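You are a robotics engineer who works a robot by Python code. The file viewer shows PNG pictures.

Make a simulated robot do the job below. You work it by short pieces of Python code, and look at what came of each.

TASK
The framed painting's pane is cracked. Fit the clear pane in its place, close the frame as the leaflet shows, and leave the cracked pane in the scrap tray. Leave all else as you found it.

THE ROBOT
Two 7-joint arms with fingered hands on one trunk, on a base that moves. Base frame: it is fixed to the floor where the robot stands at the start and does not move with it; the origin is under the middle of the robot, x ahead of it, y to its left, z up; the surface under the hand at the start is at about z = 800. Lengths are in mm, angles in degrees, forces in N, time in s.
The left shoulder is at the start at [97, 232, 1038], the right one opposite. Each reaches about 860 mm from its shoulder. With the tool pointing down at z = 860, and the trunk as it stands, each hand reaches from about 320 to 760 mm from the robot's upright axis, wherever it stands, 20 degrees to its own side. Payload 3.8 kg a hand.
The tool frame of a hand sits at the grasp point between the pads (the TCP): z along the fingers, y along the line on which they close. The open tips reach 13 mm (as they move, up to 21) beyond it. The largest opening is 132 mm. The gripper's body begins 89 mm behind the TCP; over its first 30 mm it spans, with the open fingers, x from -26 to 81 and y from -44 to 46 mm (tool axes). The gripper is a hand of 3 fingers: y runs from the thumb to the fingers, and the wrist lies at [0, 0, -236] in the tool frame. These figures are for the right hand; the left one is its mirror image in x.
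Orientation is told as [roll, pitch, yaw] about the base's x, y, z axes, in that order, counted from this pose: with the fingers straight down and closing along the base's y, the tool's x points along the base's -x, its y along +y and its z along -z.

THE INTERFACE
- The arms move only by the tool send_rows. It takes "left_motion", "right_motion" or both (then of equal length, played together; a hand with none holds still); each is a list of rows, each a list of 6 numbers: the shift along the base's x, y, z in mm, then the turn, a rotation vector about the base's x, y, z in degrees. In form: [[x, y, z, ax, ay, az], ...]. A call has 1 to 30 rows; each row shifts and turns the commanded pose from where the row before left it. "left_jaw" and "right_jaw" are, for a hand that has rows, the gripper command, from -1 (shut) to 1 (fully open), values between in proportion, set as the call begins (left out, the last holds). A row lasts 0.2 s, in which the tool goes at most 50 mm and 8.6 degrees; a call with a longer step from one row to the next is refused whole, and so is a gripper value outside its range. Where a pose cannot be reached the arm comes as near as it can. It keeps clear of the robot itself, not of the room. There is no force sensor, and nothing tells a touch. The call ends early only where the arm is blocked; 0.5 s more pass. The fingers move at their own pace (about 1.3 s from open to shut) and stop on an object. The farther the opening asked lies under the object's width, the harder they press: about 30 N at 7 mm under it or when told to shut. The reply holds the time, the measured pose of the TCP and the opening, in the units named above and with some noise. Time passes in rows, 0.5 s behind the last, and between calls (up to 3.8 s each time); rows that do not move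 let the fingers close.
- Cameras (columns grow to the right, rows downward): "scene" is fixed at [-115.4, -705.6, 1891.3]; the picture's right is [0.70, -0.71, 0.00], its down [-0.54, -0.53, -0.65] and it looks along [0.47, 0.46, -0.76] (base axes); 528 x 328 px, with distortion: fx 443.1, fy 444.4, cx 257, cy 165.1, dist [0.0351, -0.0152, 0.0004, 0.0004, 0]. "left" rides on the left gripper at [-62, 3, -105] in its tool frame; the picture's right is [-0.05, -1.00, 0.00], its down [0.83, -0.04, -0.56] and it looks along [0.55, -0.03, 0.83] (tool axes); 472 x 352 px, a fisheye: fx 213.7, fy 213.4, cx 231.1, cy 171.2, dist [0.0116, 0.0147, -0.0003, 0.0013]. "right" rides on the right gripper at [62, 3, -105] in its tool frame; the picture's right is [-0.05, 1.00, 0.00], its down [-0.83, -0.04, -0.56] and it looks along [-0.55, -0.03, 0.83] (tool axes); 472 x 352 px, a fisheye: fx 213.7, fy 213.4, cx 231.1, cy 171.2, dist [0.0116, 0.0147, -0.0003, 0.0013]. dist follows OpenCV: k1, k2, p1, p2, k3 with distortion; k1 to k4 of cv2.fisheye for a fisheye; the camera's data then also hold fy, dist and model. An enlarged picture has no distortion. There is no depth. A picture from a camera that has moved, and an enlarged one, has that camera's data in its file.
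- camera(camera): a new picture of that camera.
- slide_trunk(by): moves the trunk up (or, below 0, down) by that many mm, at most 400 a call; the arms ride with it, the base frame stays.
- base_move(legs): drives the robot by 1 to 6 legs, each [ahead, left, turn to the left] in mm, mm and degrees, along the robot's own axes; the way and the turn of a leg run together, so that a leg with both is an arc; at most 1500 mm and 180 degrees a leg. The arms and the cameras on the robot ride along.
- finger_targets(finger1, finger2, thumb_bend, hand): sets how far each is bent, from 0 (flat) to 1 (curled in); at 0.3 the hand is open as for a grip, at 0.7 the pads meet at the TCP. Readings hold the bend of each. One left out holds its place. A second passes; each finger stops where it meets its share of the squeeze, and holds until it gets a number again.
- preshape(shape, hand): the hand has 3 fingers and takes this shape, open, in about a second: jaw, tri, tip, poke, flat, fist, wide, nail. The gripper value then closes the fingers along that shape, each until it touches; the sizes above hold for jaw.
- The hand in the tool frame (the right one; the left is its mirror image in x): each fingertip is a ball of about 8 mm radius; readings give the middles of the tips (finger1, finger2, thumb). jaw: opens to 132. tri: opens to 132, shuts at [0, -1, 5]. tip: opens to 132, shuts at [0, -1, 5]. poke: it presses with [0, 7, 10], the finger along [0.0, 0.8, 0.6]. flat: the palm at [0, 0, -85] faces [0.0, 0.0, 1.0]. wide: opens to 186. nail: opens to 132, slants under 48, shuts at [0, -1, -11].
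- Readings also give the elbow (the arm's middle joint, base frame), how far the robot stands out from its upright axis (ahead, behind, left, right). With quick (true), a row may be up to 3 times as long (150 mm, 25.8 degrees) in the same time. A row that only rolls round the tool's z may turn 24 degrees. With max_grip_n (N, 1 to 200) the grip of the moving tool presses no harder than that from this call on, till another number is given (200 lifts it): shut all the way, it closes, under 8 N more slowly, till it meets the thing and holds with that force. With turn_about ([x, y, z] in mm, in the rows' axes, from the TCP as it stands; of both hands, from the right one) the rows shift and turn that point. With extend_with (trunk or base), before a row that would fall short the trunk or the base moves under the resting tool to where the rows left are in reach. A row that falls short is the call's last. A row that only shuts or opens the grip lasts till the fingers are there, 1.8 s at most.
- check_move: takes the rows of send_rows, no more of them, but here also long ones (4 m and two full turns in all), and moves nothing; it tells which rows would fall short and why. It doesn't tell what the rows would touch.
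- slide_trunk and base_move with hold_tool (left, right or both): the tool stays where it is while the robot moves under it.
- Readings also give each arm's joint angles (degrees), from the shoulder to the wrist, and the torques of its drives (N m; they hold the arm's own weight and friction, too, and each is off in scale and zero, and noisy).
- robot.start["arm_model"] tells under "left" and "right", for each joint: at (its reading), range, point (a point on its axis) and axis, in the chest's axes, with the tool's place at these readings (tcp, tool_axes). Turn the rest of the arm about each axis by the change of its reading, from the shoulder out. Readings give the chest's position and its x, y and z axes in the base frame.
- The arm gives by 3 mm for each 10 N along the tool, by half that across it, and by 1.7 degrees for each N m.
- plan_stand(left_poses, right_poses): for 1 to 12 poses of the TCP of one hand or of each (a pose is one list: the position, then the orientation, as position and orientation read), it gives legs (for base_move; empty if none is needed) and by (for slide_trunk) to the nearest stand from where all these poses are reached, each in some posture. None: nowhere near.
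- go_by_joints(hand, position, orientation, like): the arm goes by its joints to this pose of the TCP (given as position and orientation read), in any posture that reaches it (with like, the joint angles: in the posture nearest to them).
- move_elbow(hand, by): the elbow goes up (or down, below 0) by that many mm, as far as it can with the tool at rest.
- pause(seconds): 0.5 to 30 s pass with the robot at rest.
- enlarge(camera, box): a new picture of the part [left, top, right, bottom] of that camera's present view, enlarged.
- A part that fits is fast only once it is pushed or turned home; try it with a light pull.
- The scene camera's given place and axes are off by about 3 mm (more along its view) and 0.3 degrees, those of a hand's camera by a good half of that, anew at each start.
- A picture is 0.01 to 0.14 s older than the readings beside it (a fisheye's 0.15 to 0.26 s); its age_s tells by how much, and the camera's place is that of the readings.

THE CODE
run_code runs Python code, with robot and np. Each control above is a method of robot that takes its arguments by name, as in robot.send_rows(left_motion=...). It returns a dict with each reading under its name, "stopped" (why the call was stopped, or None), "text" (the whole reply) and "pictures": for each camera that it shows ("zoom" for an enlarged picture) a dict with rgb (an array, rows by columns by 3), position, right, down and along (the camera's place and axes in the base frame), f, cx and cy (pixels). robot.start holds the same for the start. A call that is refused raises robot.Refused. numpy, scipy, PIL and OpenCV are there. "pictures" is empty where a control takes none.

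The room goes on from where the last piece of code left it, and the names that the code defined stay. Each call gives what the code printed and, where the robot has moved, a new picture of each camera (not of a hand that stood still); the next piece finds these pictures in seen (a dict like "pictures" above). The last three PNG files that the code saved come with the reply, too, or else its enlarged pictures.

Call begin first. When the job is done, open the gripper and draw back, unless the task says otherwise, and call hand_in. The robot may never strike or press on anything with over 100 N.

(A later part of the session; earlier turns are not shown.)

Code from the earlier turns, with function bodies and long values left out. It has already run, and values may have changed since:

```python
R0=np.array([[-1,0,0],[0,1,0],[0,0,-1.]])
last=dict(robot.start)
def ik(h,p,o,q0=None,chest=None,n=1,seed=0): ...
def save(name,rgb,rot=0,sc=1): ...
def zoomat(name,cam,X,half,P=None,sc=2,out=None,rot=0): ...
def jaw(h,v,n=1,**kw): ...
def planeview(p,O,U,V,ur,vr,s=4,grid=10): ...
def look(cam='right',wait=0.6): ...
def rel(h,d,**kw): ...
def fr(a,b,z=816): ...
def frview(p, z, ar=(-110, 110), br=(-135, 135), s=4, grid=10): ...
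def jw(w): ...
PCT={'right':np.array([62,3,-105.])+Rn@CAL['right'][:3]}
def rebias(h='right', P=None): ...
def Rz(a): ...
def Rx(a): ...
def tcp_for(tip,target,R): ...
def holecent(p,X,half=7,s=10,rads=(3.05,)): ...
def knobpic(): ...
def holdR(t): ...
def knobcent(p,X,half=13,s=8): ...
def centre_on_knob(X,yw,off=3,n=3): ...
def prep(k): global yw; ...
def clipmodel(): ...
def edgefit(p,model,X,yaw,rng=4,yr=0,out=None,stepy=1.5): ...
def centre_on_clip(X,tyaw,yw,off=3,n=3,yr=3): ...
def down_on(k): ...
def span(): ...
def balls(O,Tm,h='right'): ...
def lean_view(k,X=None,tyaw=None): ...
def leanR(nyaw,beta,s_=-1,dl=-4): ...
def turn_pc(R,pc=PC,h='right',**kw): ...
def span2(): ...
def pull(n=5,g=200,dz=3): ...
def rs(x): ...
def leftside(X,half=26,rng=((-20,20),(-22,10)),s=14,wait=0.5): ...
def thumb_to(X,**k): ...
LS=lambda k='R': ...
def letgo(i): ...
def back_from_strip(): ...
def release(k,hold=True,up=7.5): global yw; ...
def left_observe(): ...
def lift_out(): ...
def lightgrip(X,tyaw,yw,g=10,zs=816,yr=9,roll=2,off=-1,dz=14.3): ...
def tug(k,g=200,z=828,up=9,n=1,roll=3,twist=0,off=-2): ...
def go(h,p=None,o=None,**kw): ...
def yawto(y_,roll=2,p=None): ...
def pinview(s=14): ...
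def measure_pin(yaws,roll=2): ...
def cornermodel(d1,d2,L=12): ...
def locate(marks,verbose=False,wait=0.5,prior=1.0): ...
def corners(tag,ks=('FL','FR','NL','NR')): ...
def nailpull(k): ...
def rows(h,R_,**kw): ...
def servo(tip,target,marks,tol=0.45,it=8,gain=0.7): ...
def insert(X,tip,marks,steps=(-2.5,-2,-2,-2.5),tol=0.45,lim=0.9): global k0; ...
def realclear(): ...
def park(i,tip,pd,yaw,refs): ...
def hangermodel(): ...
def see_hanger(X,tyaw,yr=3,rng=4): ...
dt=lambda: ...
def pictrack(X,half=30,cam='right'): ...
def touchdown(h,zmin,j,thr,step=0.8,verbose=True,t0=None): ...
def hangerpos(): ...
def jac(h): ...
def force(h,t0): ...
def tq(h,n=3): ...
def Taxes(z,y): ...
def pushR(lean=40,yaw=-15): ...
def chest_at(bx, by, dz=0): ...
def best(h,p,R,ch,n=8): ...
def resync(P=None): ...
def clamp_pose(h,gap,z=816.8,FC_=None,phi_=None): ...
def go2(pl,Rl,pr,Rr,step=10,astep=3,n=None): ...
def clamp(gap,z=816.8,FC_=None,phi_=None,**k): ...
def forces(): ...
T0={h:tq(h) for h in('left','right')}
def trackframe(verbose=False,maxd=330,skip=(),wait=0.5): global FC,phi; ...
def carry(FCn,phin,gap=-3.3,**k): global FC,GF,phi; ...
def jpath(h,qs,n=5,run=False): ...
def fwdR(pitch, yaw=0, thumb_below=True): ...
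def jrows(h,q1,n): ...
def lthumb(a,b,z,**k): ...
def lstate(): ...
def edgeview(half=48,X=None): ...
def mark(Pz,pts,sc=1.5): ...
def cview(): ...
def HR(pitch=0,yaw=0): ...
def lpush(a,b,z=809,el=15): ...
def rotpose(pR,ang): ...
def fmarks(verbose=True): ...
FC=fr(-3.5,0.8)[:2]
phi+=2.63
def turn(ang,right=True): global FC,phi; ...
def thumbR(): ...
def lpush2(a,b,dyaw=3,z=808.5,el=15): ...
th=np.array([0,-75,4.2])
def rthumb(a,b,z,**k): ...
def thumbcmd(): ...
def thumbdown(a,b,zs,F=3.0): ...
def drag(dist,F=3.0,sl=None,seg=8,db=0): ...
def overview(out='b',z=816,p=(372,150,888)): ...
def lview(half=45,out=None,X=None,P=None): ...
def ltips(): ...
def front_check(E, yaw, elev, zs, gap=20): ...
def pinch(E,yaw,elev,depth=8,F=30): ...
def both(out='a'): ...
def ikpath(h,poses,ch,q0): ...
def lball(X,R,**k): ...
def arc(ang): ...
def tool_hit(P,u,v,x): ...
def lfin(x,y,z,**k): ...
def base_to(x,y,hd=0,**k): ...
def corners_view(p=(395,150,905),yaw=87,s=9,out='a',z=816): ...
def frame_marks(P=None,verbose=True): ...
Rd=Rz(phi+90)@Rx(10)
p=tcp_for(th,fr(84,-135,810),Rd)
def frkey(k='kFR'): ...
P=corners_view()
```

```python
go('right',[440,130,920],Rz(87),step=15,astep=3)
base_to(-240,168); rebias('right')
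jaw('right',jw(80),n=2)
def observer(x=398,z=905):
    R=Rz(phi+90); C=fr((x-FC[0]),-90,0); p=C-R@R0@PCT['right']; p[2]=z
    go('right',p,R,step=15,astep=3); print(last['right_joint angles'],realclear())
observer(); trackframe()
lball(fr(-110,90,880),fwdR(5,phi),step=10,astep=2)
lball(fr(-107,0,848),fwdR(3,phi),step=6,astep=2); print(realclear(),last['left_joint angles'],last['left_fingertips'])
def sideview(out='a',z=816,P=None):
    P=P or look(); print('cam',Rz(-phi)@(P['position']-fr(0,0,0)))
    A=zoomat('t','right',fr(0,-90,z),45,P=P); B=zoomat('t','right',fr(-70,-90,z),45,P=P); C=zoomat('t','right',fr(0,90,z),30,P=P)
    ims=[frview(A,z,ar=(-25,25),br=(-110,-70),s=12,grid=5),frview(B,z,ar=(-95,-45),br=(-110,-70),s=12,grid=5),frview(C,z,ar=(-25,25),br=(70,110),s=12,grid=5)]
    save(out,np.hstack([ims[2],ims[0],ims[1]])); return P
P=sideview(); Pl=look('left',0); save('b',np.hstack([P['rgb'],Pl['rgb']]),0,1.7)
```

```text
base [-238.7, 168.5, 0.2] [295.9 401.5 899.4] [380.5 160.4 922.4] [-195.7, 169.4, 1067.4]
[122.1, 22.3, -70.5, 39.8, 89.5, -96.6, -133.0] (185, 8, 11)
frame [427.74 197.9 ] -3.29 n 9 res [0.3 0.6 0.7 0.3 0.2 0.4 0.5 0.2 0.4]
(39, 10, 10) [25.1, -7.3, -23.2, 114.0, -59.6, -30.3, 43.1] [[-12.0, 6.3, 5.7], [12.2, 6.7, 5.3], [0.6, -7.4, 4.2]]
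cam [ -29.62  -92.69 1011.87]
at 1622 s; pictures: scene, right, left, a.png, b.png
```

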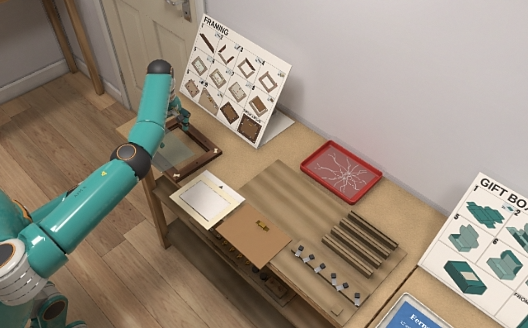

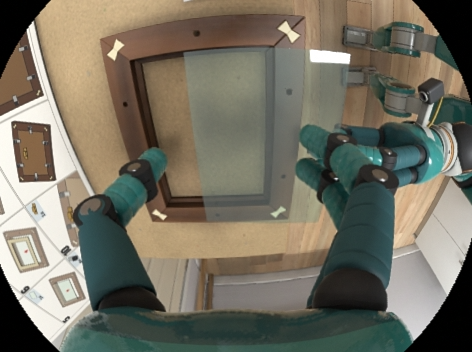

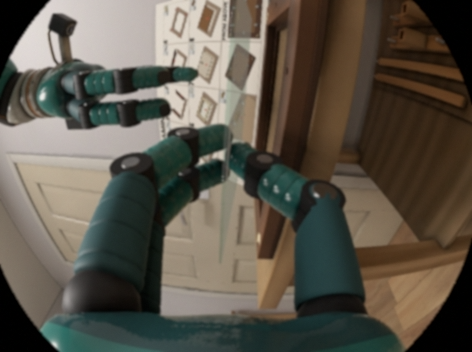

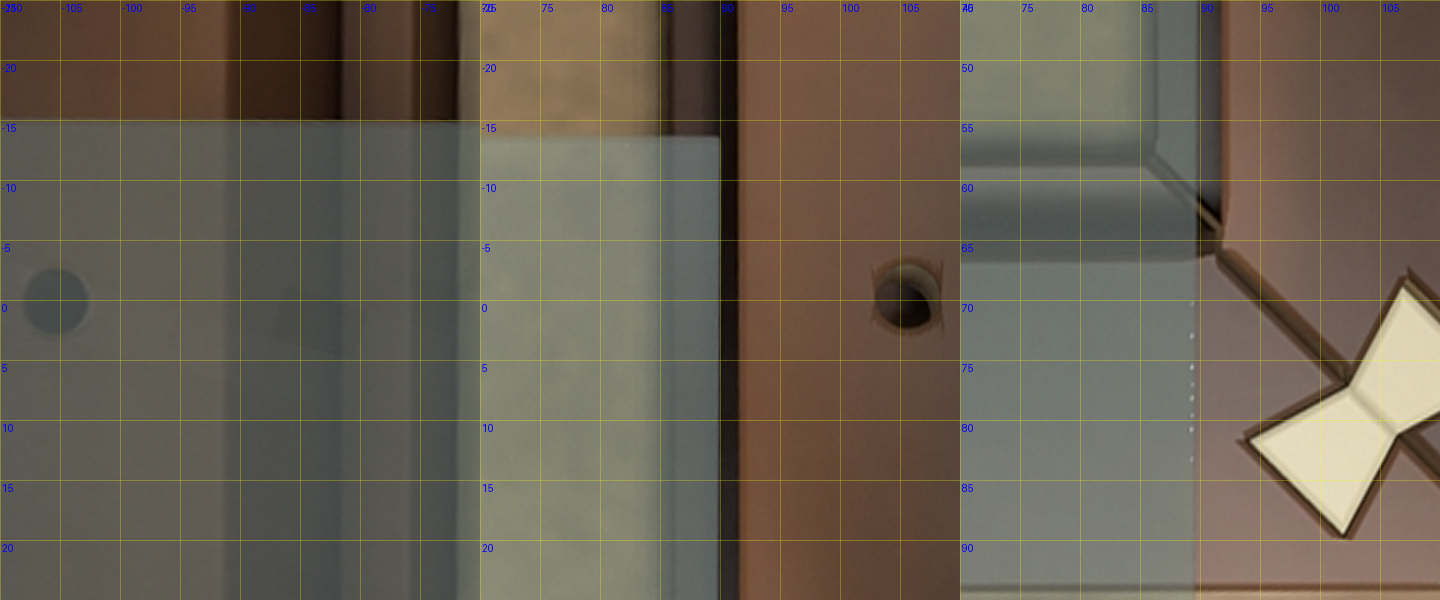

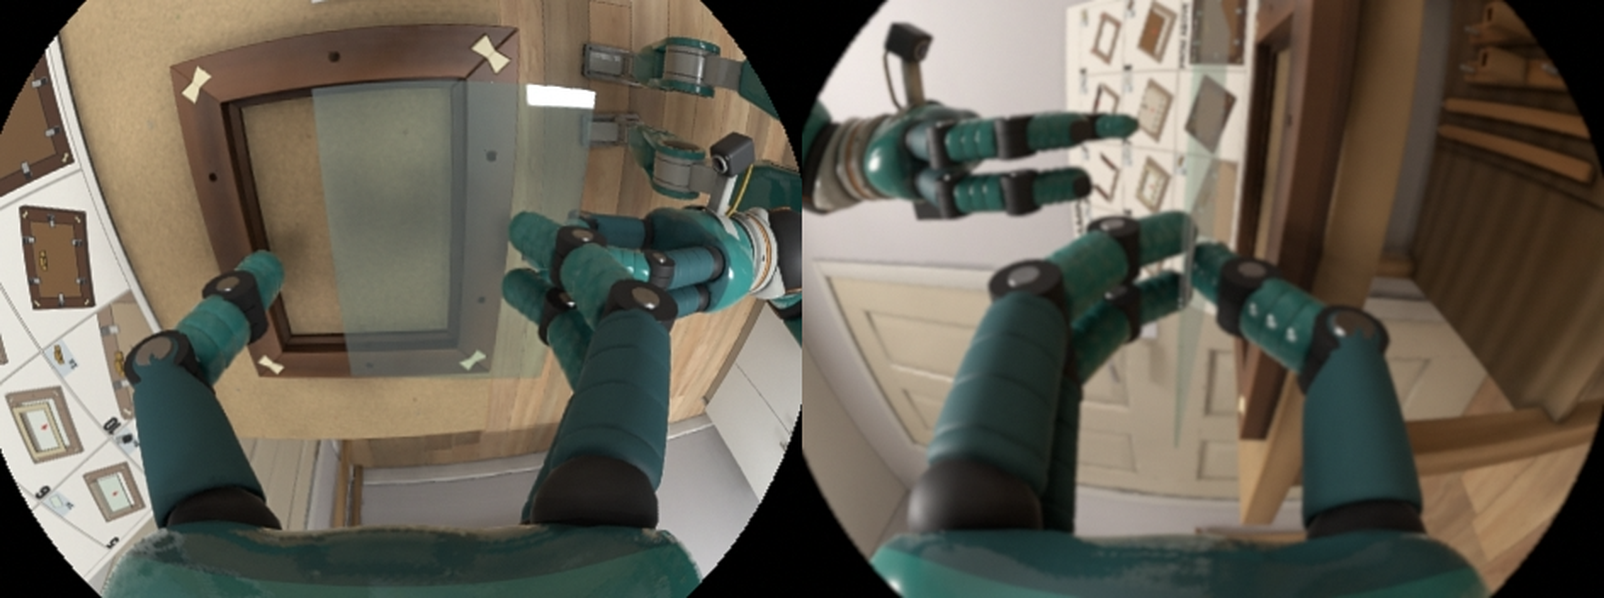

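```python
lball(fr(-107,0,836),fwdR(1,phi+0.15),step=3,astep=1); T0['left']=tq('left',2)
P=sideview()
```

```text
cam [ -29.62  -92.69 1011.77]
at 1625 s; pictures: scene, left, a.png
```

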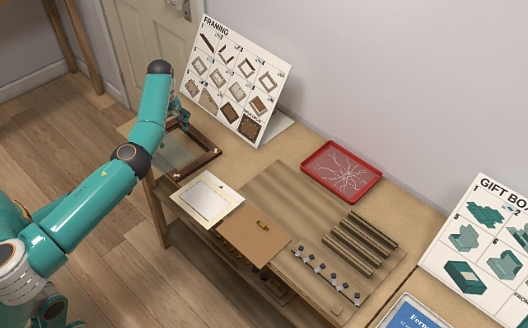

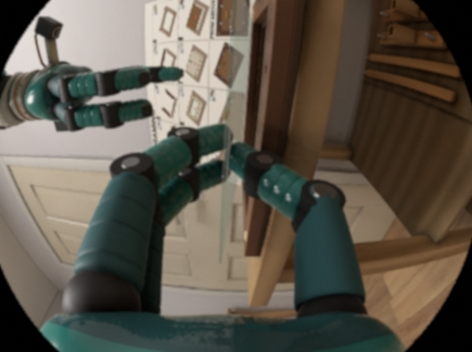

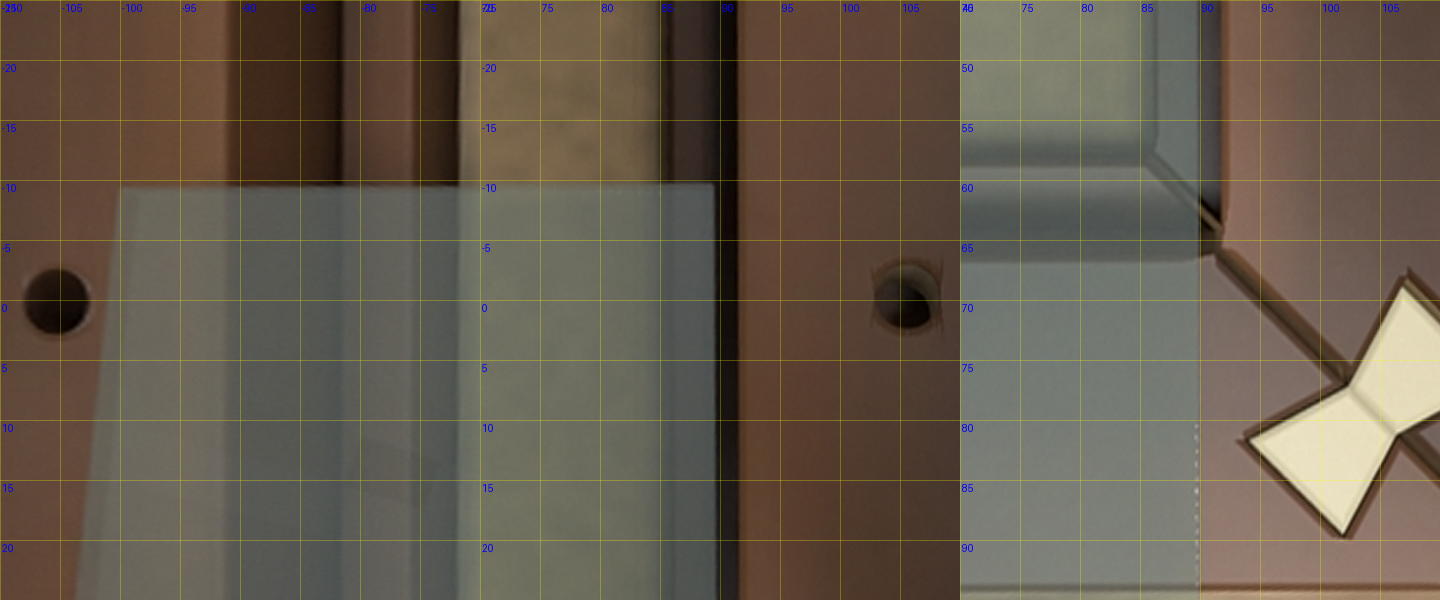

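```python
lball(fr(-107,-0.6,836),fwdR(-2,phi+0.1),step=1,astep=0.7)
P=sideview('b')
lball(fr(-107,-0.6,830),fwdR(-2.5,phi+0.1),step=1,astep=0.7); tq('left',1); print(force('left',T0['left']))
P=sideview('a')
```

```text
cam [ -29.62  -92.69 1011.77]
[1.09 0.15 0.31]
cam [ -29.62  -92.69 1011.77]
at 1629 s; pictures: scene, left, b.png, a.png
```

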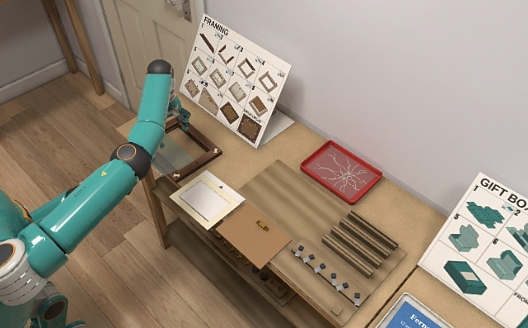

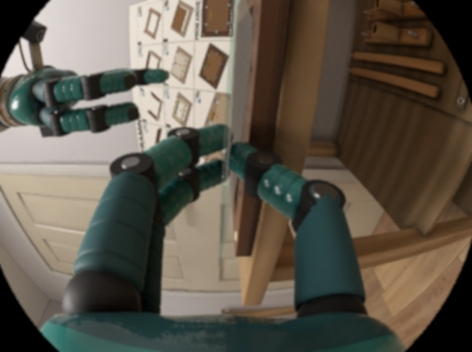

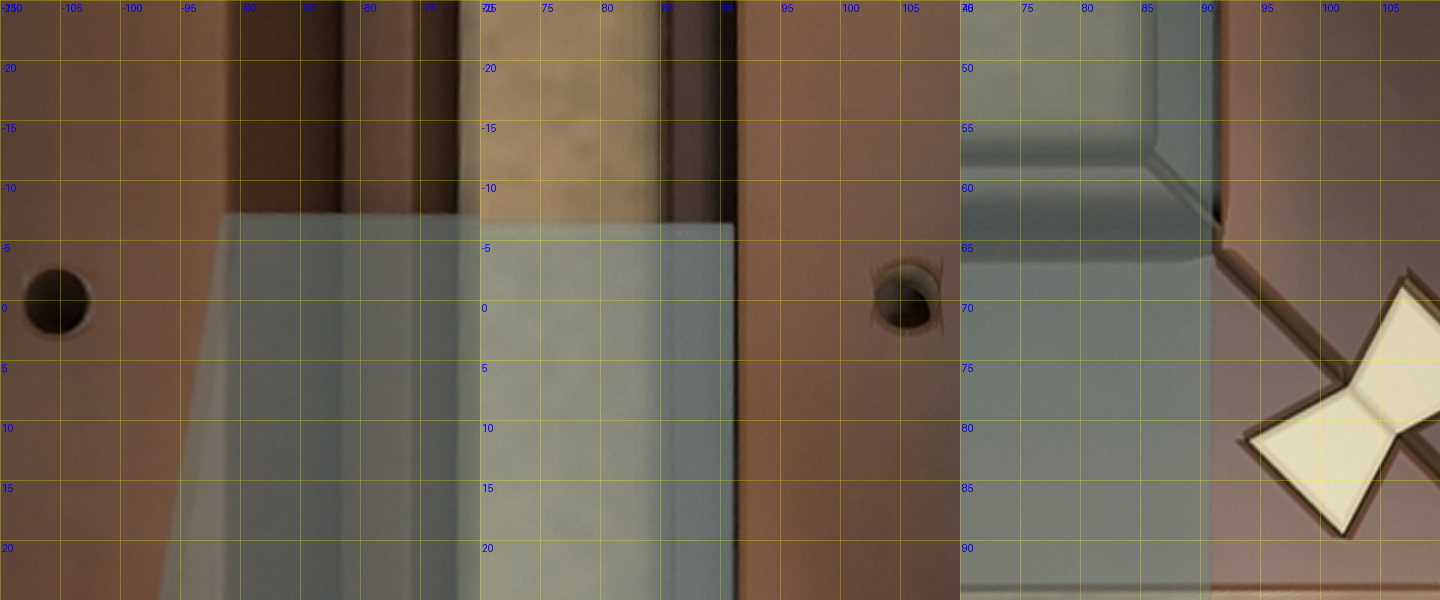

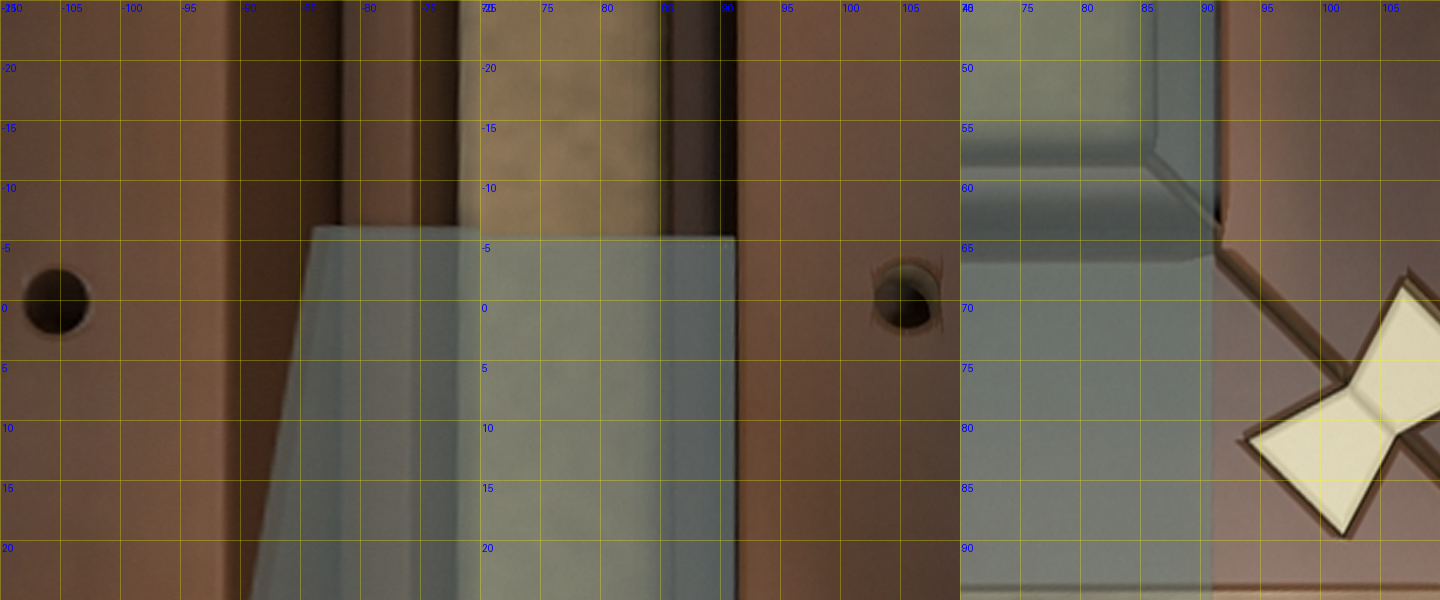

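```python
lball(fr(-107,-0.2,826),fwdR(-3,phi+0.1),step=0.8,astep=0.7); tq('left',1); print(force('left',T0['left']))
lball(fr(-107,-0.2,824.2),fwdR(-3.5,phi+0.1),step=0.6,astep=0.7); tq('left',1); print(force('left',T0['left']))
P=sideview('b')
jaw('left',jw(15),n=4); tq('left',1); print(last['left_fingertips'],force('left',T0['left']))
ua=Rz(phi)@np.array([1.,0,0]); ub=Rz(phi)@np.array([0,1.,0])
rel('left',-28*ua+[0,0,2],step=3)
P=sideview('a'); A=lview(45); save('c',np.rot90(mark(A,ltips()+[fr(-121,b,z) for b in(-20,0,20) for z in (824,828)]),-1))
```

```text
[-0.06 -0.19  0.13]
[ 0.71  0.07 -0.41]
cam [ -29.62  -92.69 1011.87]
[[-12.0, 15.0, 4.8], [12.4, 16.2, 5.2], [0.1, -17.0, 4.3]] [ 1.64 -0.33 -0.8 ]
cam [ -29.62  -92.79 1011.87]
at 1639 s; pictures: scene, left, b.png, a.png, c.png
```

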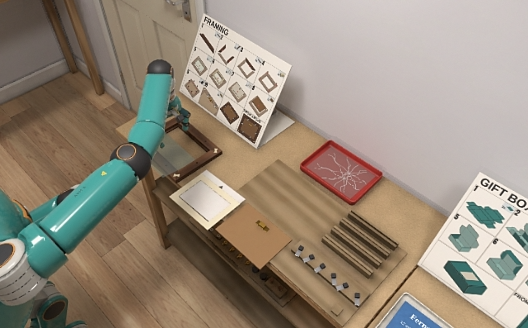

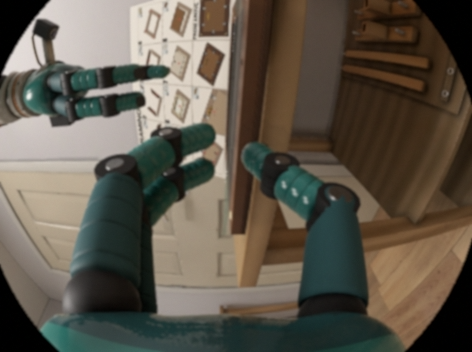

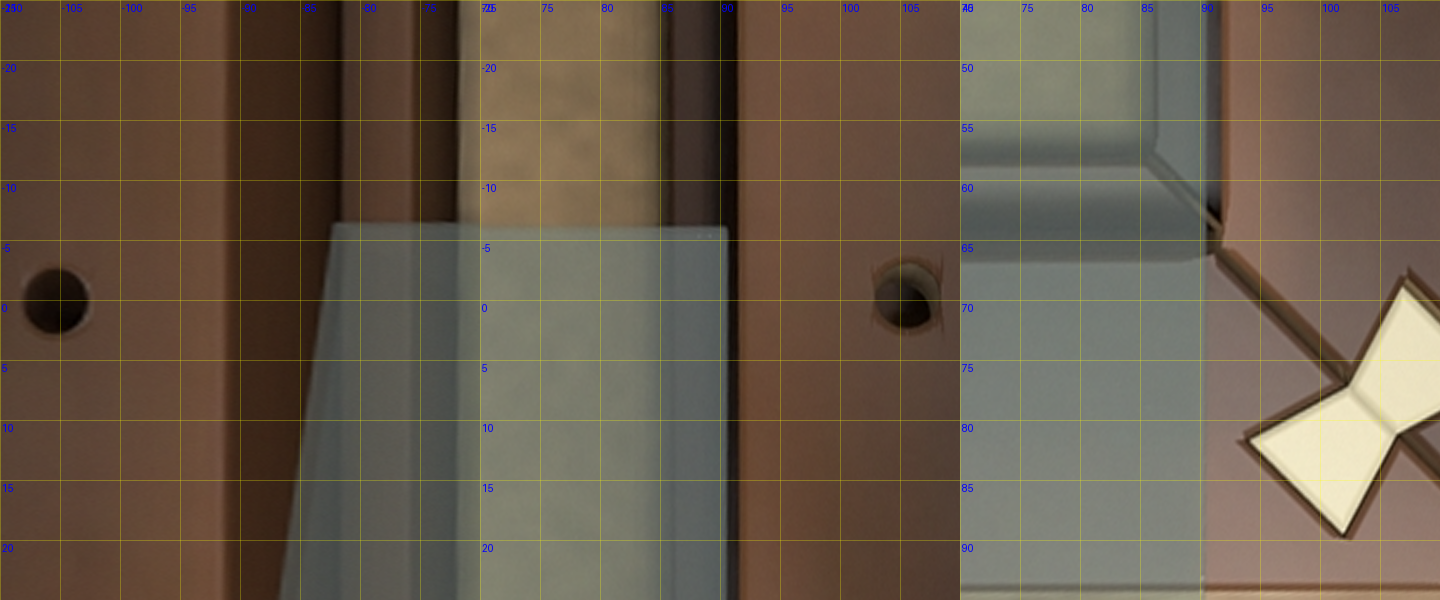

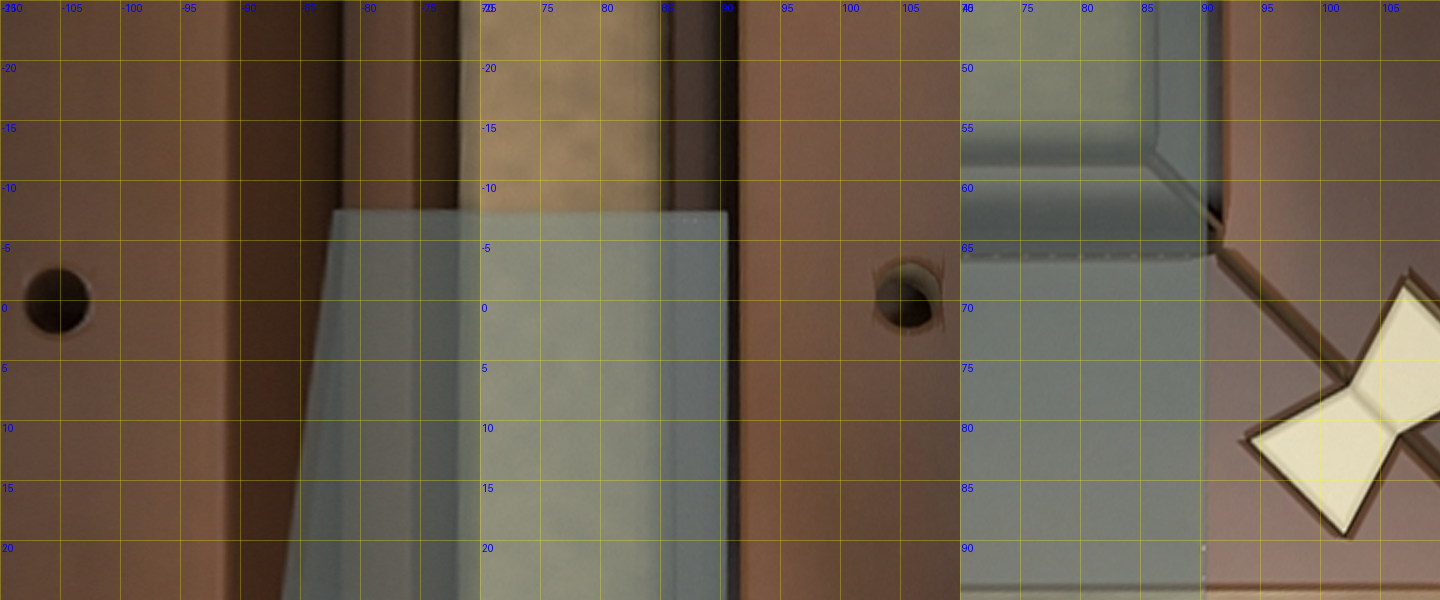

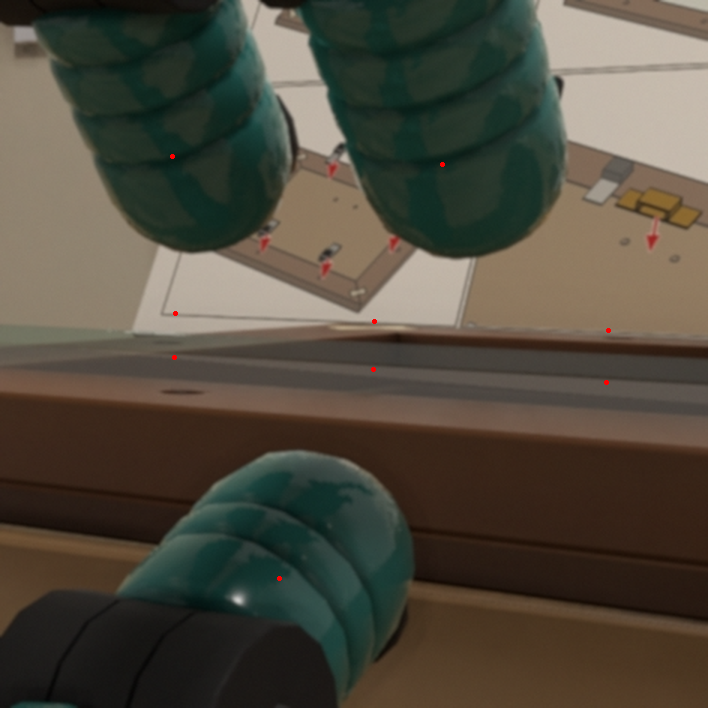

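```python
go('left',[250,215,825],fwdR(0,0),step=10,astep=2); go('left',[245,340,800],fwdR(5,0),step=15,astep=2)
jaw('right',1,n=3); Rd=Rz(phi+90)@Rx(4)
z=thumbdown(-45,0,814.5,F=2.2); print(realclear())
drag(-30,seg=7.5,F=2.2,sl=0.04)
P=look(); save('b',frview(P,816,ar=(-140,110),s=3))
```

```text
824.0 [-0. -0. -0.]; 822.8 [-0.1  0.  -0.5]; 821.6 [-0.3  0.3 -2. ]; 
(86, 8, 11)
[-0.   0.1 -1.5]; [-0.1 -0.3 -0.2]; [ 0.2  0.3 -1.8]; [ 0.   0.1 -1.9]; [-15.   -0.  819.3]
at 1661 s; pictures: scene, right, left, b.png
```

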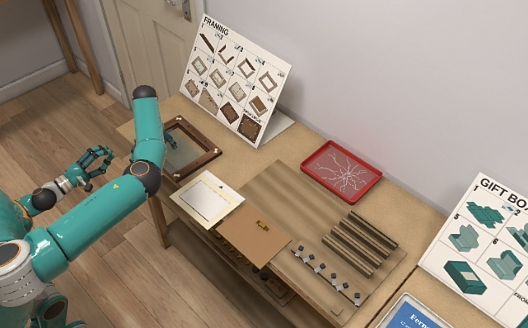

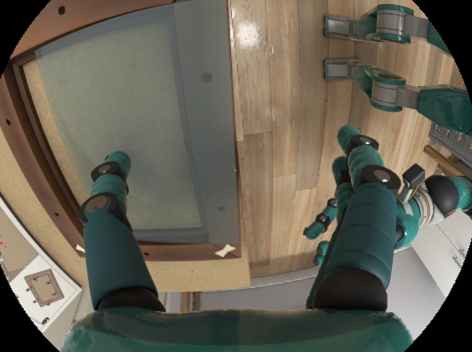

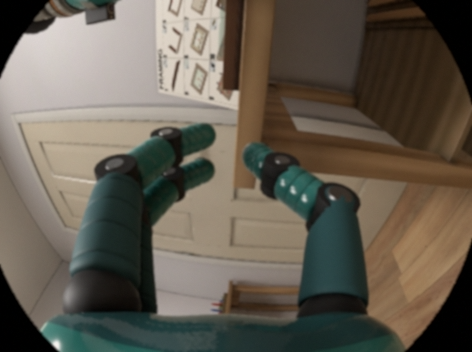

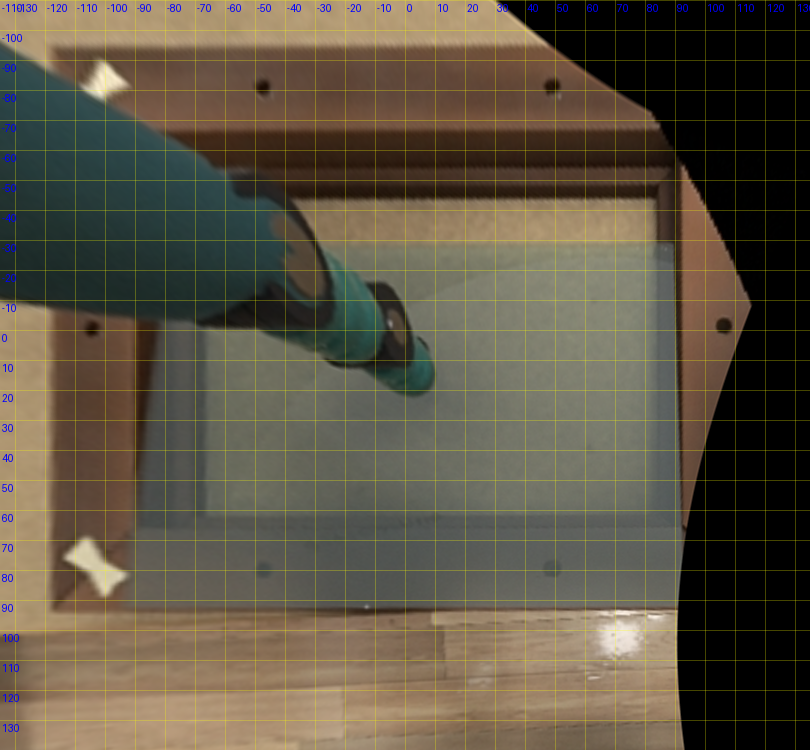

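```python
drag(-21,seg=7,F=2.0,sl=0.06)
def nearview(P=None):
    P=P or look(); A=zoomat('t','right',fr(-70,-30),40,P=P); return frview(A,816,ar=(-90,-50),br=(-50,-10),s=9,grid=5)
ims=[nearview()]
for i in range(4):
    a,b,z=thumbcmd(); rthumb(a+2.2,b,z-0.15,step=0.6); tq('right',1); f=Rz(-phi)@force('right',T0['right']); print(f.round(1)); ims.append(nearview())
    if -f[2]<0.6 or f[0]>2.5: break
save('a',np.hstack(ims))
```

```text
[-0.3 -0.2 -2.4]; [-0.6 -0.1 -2.6]; [-0.4 -0.5 -1. ]; [  6.    -0.   818.41]
[-0.8 -0.2 -1.9]
[-0.   0.3 -1.7]
[ 0.1 -0.6 -1.5]
[-0.1 -0.6 -2. ]
at 1677 s; pictures: scene, right, a.png
```

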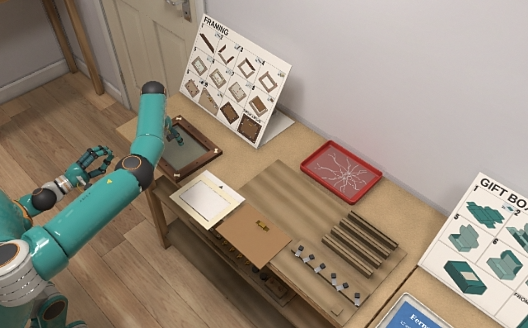

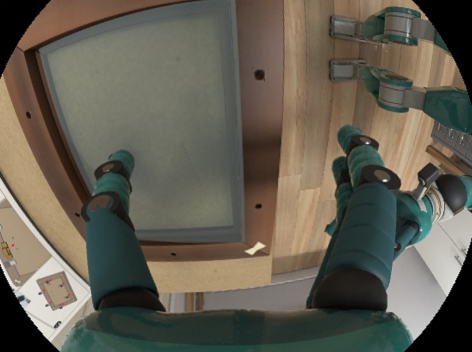

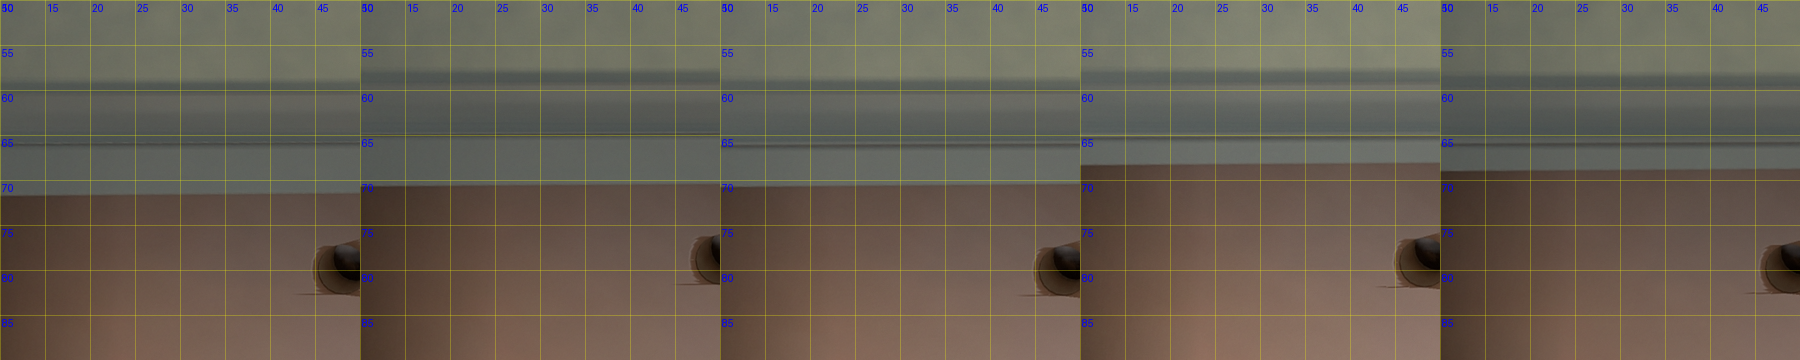

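```python
print(last['right_fingertips'],last['right_bend'],thumbR()); ims=[]
for i in range(4):
    a,b,z=thumbcmd(); rthumb(a+2.5,b,z-0.4,step=0.8); tq('right',1); f=Rz(-phi)@force('right',T0['right']); print(f.round(1),last['right_fingertips'][2],thumbR()); ims.append(nearview())
    if -f[2]<0.6 or f[0]>2.5: break
save('a',np.hstack(ims))
```

```text
[[12.2, 73.6, 5.2], [-12.5, 75.3, 6.5], [0.3, -73.1, 5.5]] [0.3, 0.29, 0.3] [ 11.48  -0.38 817.49]
[ 0.8  0.4 -2.5] [-0.1, -73.8, 4.1] [ 15.35   0.26 819.25]
[ 0.3 -0.1 -1.8] [0.7, -74.8, 4.0] [ 18.31  -1.38 818.45]
[-0.1 -0.5 -2.4] [0.1, -72.5, 3.9] [ 18.99  -1.98 818.83]
[ 0.6  0.2 -2. ] [0.2, -75.3, 3.9] [ 23.74  -1.49 818.22]
at 1686 s; pictures: scene, right, a.png
```

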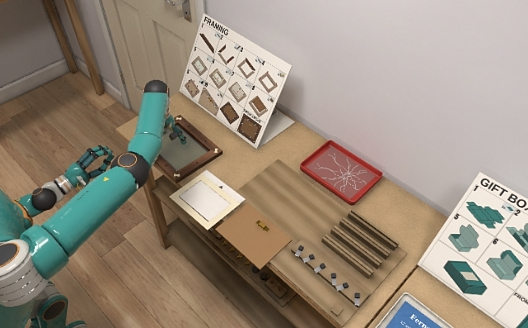

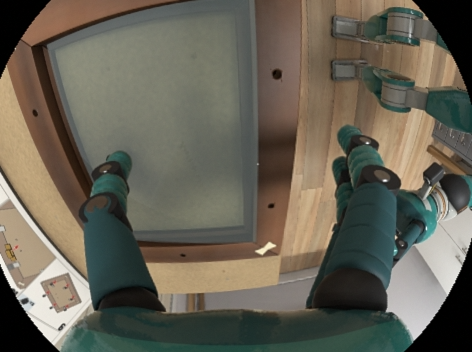

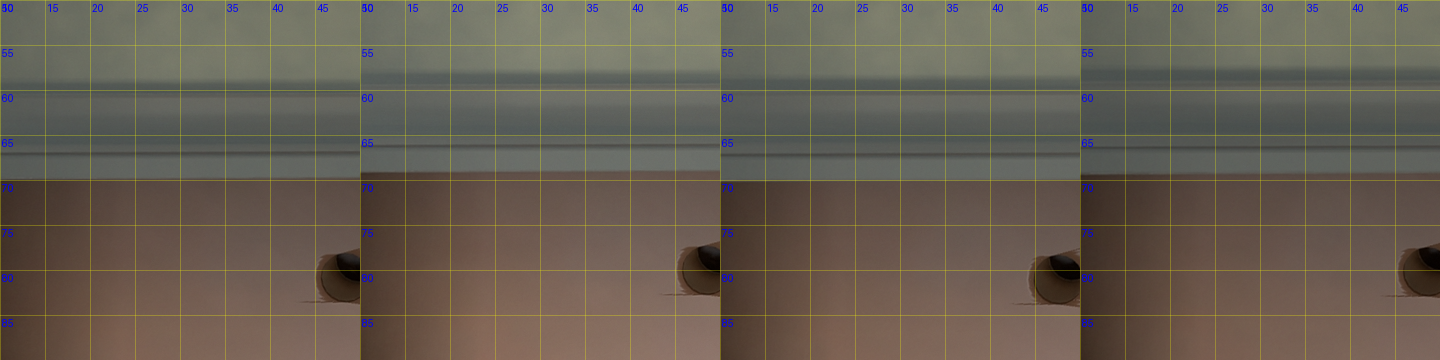

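```python
rel('right',[0,0,5],n=4); rel('right',[0,0,30],step=10)
def rabbet_view(p=(395,150,900),yaw=87,s=14,out='a',z=816,h=14):
    go('right',list(p),Rz(yaw),step=15,astep=3); trackframe(); P=look(); T={}
    for k,(a,b) in {'FL':(62,84),'FR':(62,-86),'NL':(-63,86),'NR':(-63,-86)}.items():
        A=zoomat('t','right',fr(a,b,z),24,P=P); T[k]=frview(A,z,ar=(a-h,a+h),br=(b-h,b+h),s=s,grid=0)
    save(out,np.vstack([np.hstack([T['FL'],T['FR']]),np.hstack([T['NL'],T['NR']])])); return P
P=rabbet_view(); print(Rz(-phi)@(P['position']-fr(0,0,0)))
A=zoomat('t','right',fr(60,-80,805),14,P=P); B=zoomat('t','right',fr(60,80,805),12,P=P); save('b',np.hstack([np.rot90(B['rgb'],-1),np.rot90(A['rgb'],-1)]),0,1.5)
```

```text
frame [428.6  195.77] -3.21 n 10 res [0.5 0.2 0.2 0.9 0.6 0.3 0.1 0.7 0.4 0.5]
[ -34.73 -113.64 1005.27]
at 1690 s; pictures: scene, right, a.png, b.png
```

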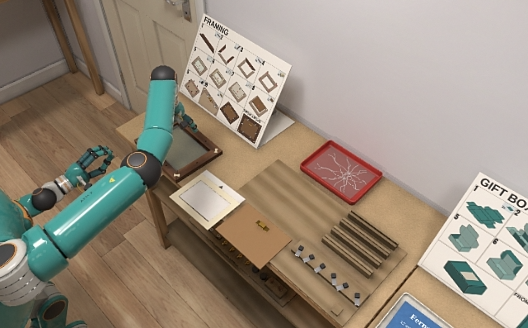

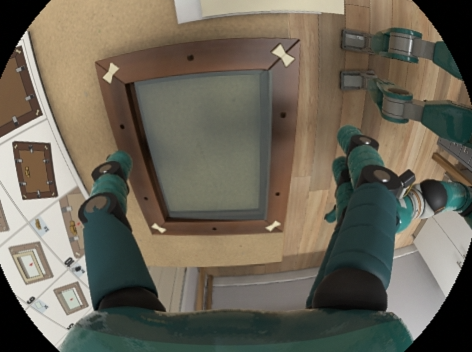

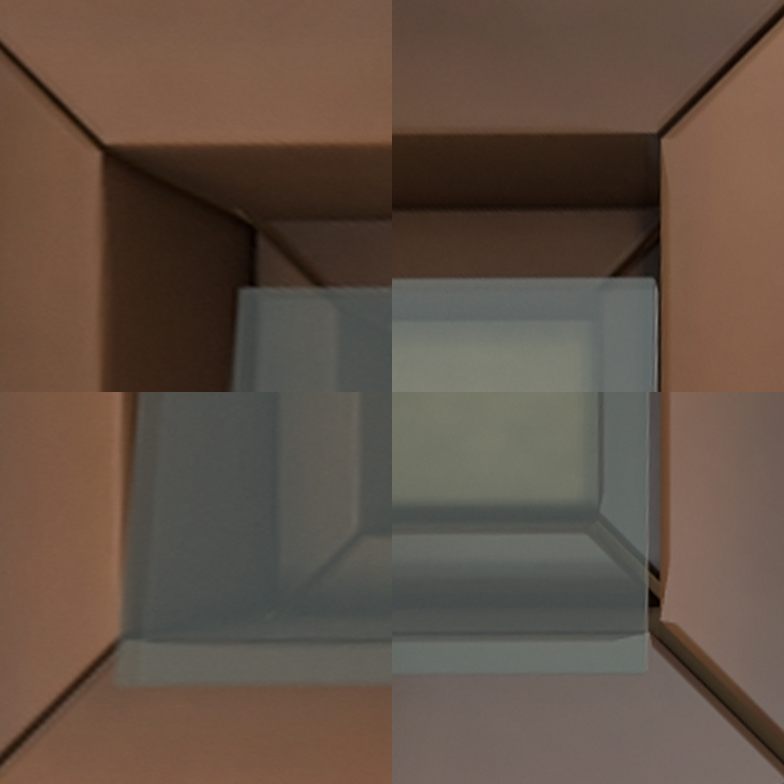

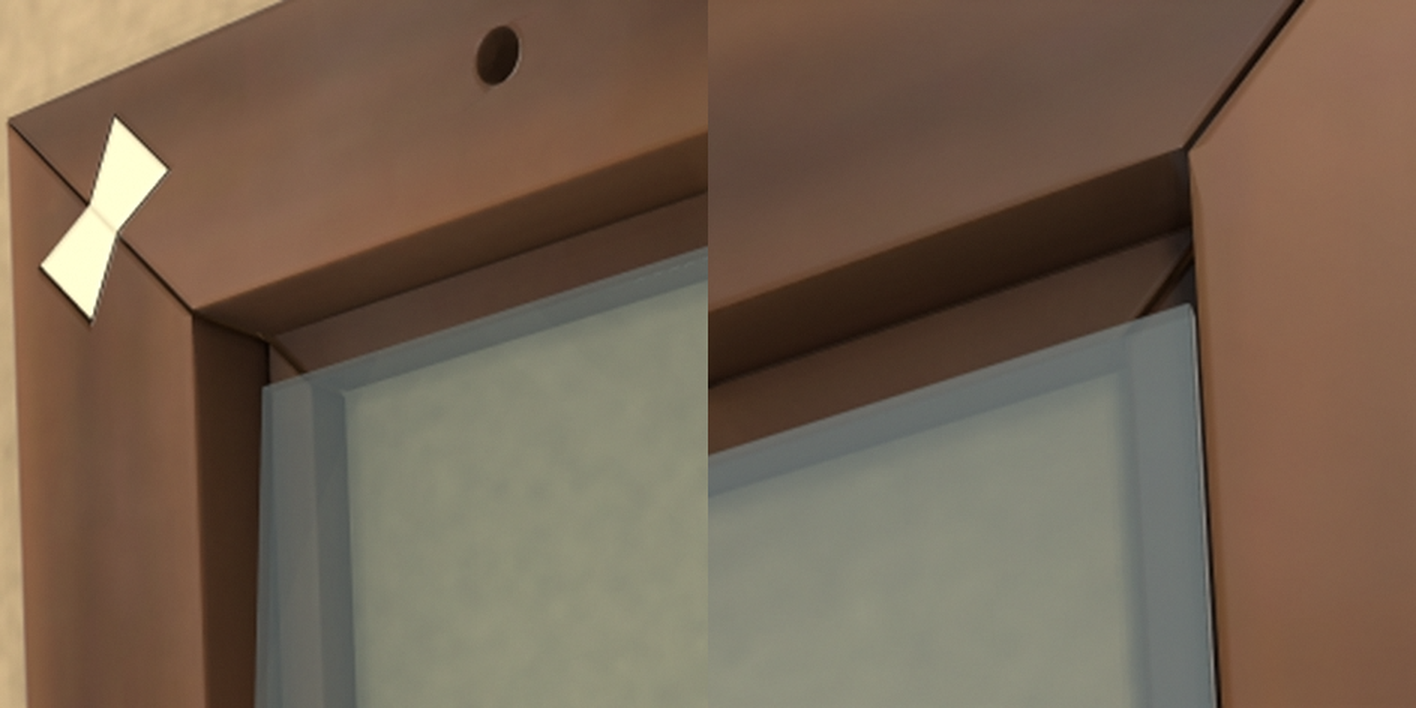

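```python
Rd=Rz(phi+90)@Rx(-14); print(Rz(-phi)@(Rd@R0@np.array([0,148,0])))
z=thumbdown(-57,0,816.5,F=2.4); print(realclear()); ims=[nearview()]
for i in range(4):
    a,b,z=thumbcmd(); rthumb(a+2,b,z-0.2,step=0.7); tq('right',1); f=Rz(-phi)@force('right',T0['right']); print(f.round(1),last['right_fingertips'][2],thumbR()); ims.append(nearview())
    if -f[2]<0.6 or f[0]>3.5: break
save('a',np.hstack(ims))
```

```text
[-143.6    0.   -35.8]
826.0 [-0.   0.   0.1]; 824.8 [-0.   0.1 -0.9]; 823.6 [-0.6  0.1 -1.4]; 822.9 [-0.4  0.3 -2.5]; 
(59, 8, 11)
[-0.5 -0.4 -3. ] [-0.3, -75.1, 4.1] [-55.75   0.04 824.24]
[-0.1  0.1 -3.5] [-0.3, -75.1, 4.1] [-54.58   0.63 824.44]
[ 0.1 -0.   0.2] [0.0, -74.6, 4.3] [-52.48   1.07 821.42]
at 1707 s; pictures: scene, right, a.png
```

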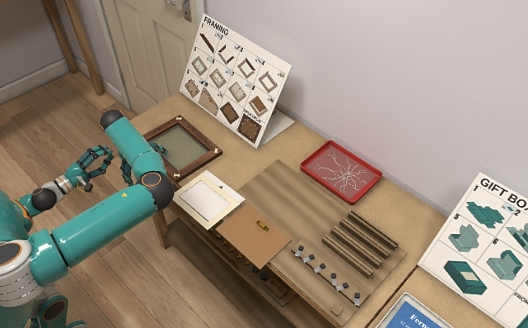

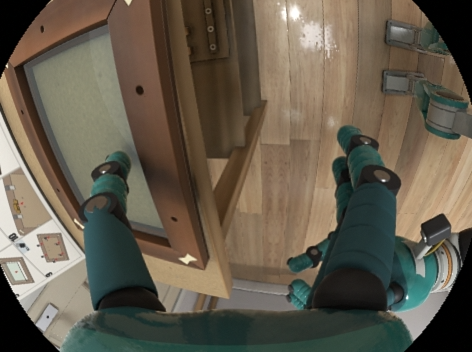

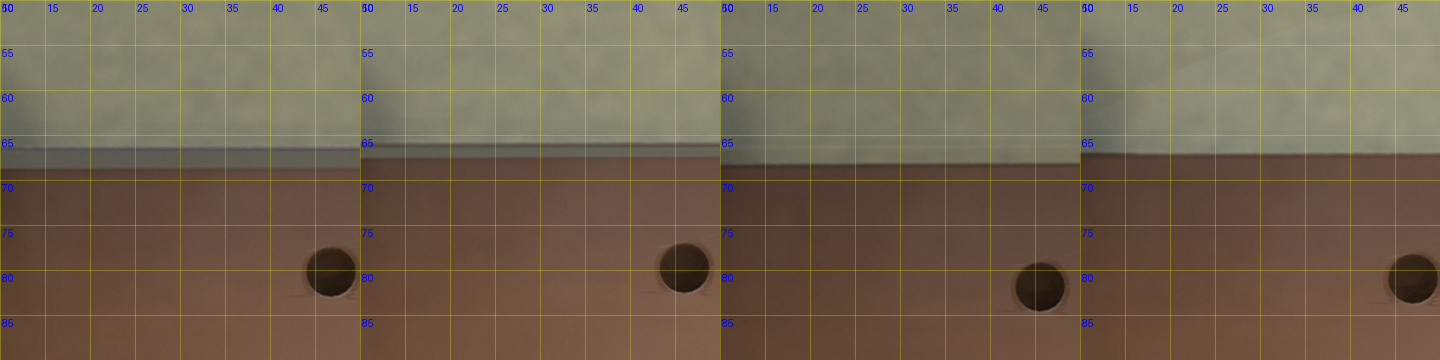

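```python
rel('right',[0,0,20],step=5); rel('right',[0,0,45],step=10)
P=rabbet_view(); save('b',P['rgb'],0,2); m=frame_marks(P)
```

```text
frame [428.15 198.35] -3.22 n 10 res [0.2 0.7 1.  0.3 0.3 0.5 0.8 0.2 0.4 0.6]
{'NR': [-80.5, -48.0], 'NL': [-80.9, 48.4], 'FR': [80.9, -48.4], 'FL': [80.4, 48.2], 'R': [-0.3, -105.5], 'L': [-0.5, 105.6], 'kNR': [-79.3, -104.2], 'kNL': [-79.8, 104.6], 'kFR': [79.7, -104.8], 'kFL': [79.0, 104.1]}
sides -0.20 bars 0.15 shear 0.35 size 158.9 208.9
at 1712 s; pictures: scene, right, a.png, b.png
```

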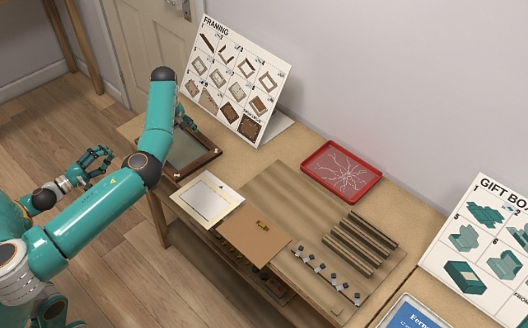

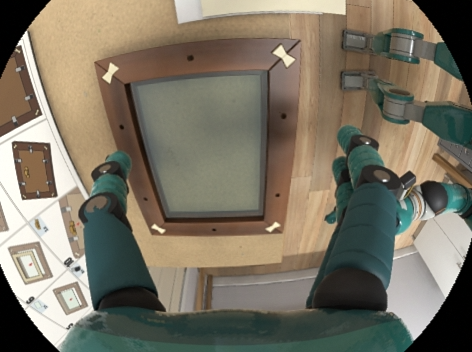

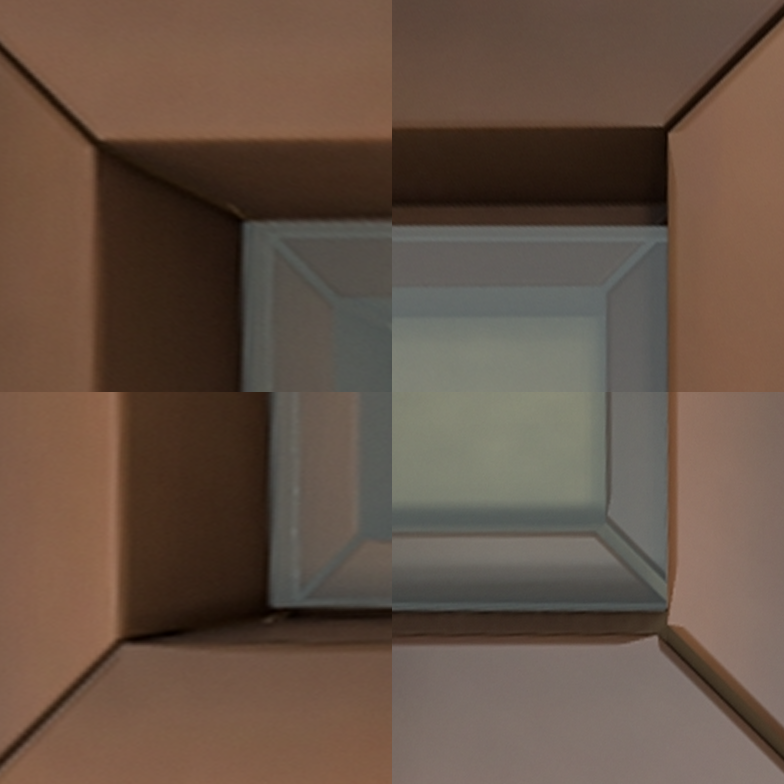

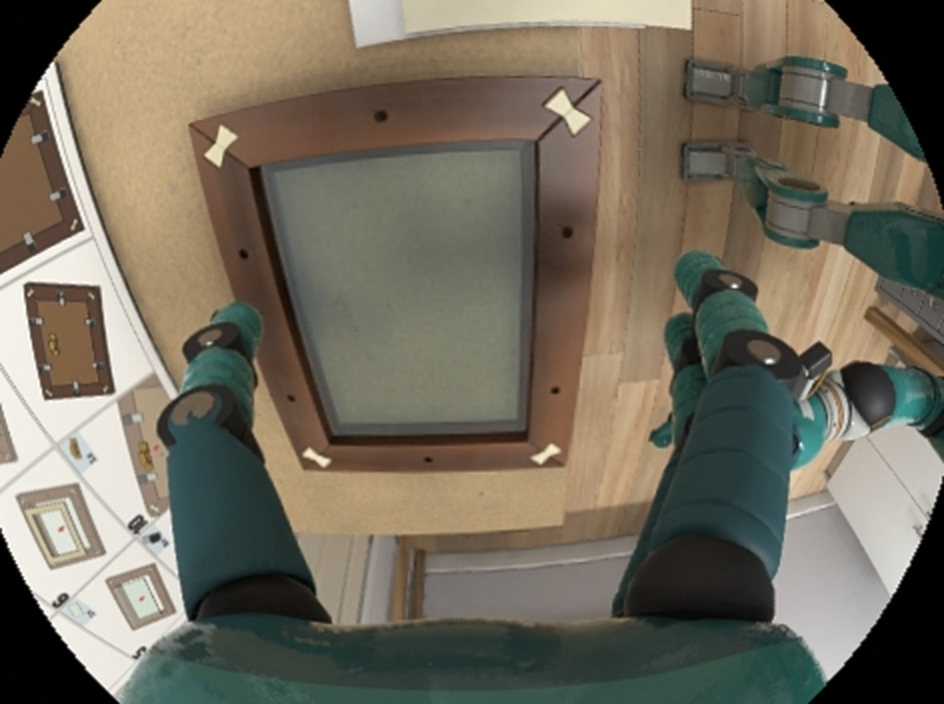

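```python
go('right',[392,65,900],Rz(87),step=20); go('left',[240,215,808],fwdR(0,0),step=15,astep=2)
base_to(-262,-62); rebias('right')
go('right',[378,-160,885],Rz(87),step=10)
def front_check2(E,R,zs,gap=20):
    zt=(R@R0)[:,2]; yb=(R@R0)[:,0]
    jaw('left',jw(15),n=2)
    go('left',E-zt*42,R,step=15,astep=2.5); go('left',E-zt*gap,R,step=6)
    A=lview(); a=mark(A,ltips()+[E+yb*b+[0,0,z] for b in(-20,0,20) for z in zs])
    Pr=look('right',0); B=zoomat('t','right',E,40,P=Pr); b=mark(B,ltips()+[E+yb*b for b in(-20,0,20)])
    save('a',np.hstack([np.rot90(a,-1),b])); print(last['left_joint angles']); return Pr
Rm=Rx(-3.4)@fwdR(0,0); E=np.array([279.5,-33,808.5])
Pr=front_check2(E,Rm,(-1,1))
Z=zoomat('t','right',[345,-33,809],110,P=Pr)
U=Rx(-3.4)@np.array([0,-1.,0]); save('b',planeview(Z,[345,-33,809.5],U,[-1,0,0],(-100,100),(-75,75),s=5,grid=5))
```

```text
base [-263.2, -59.9, -0.4] [214.3 -18.5 806.5] [ 364.7 -167.8  899.3] [-222.3, -61.4, 1067.6]
[20.0, -6.1, -29.7, 112.6, -73.0, -36.0, 59.5]
at 1724 s; pictures: scene, right, left, a.png, b.png
```

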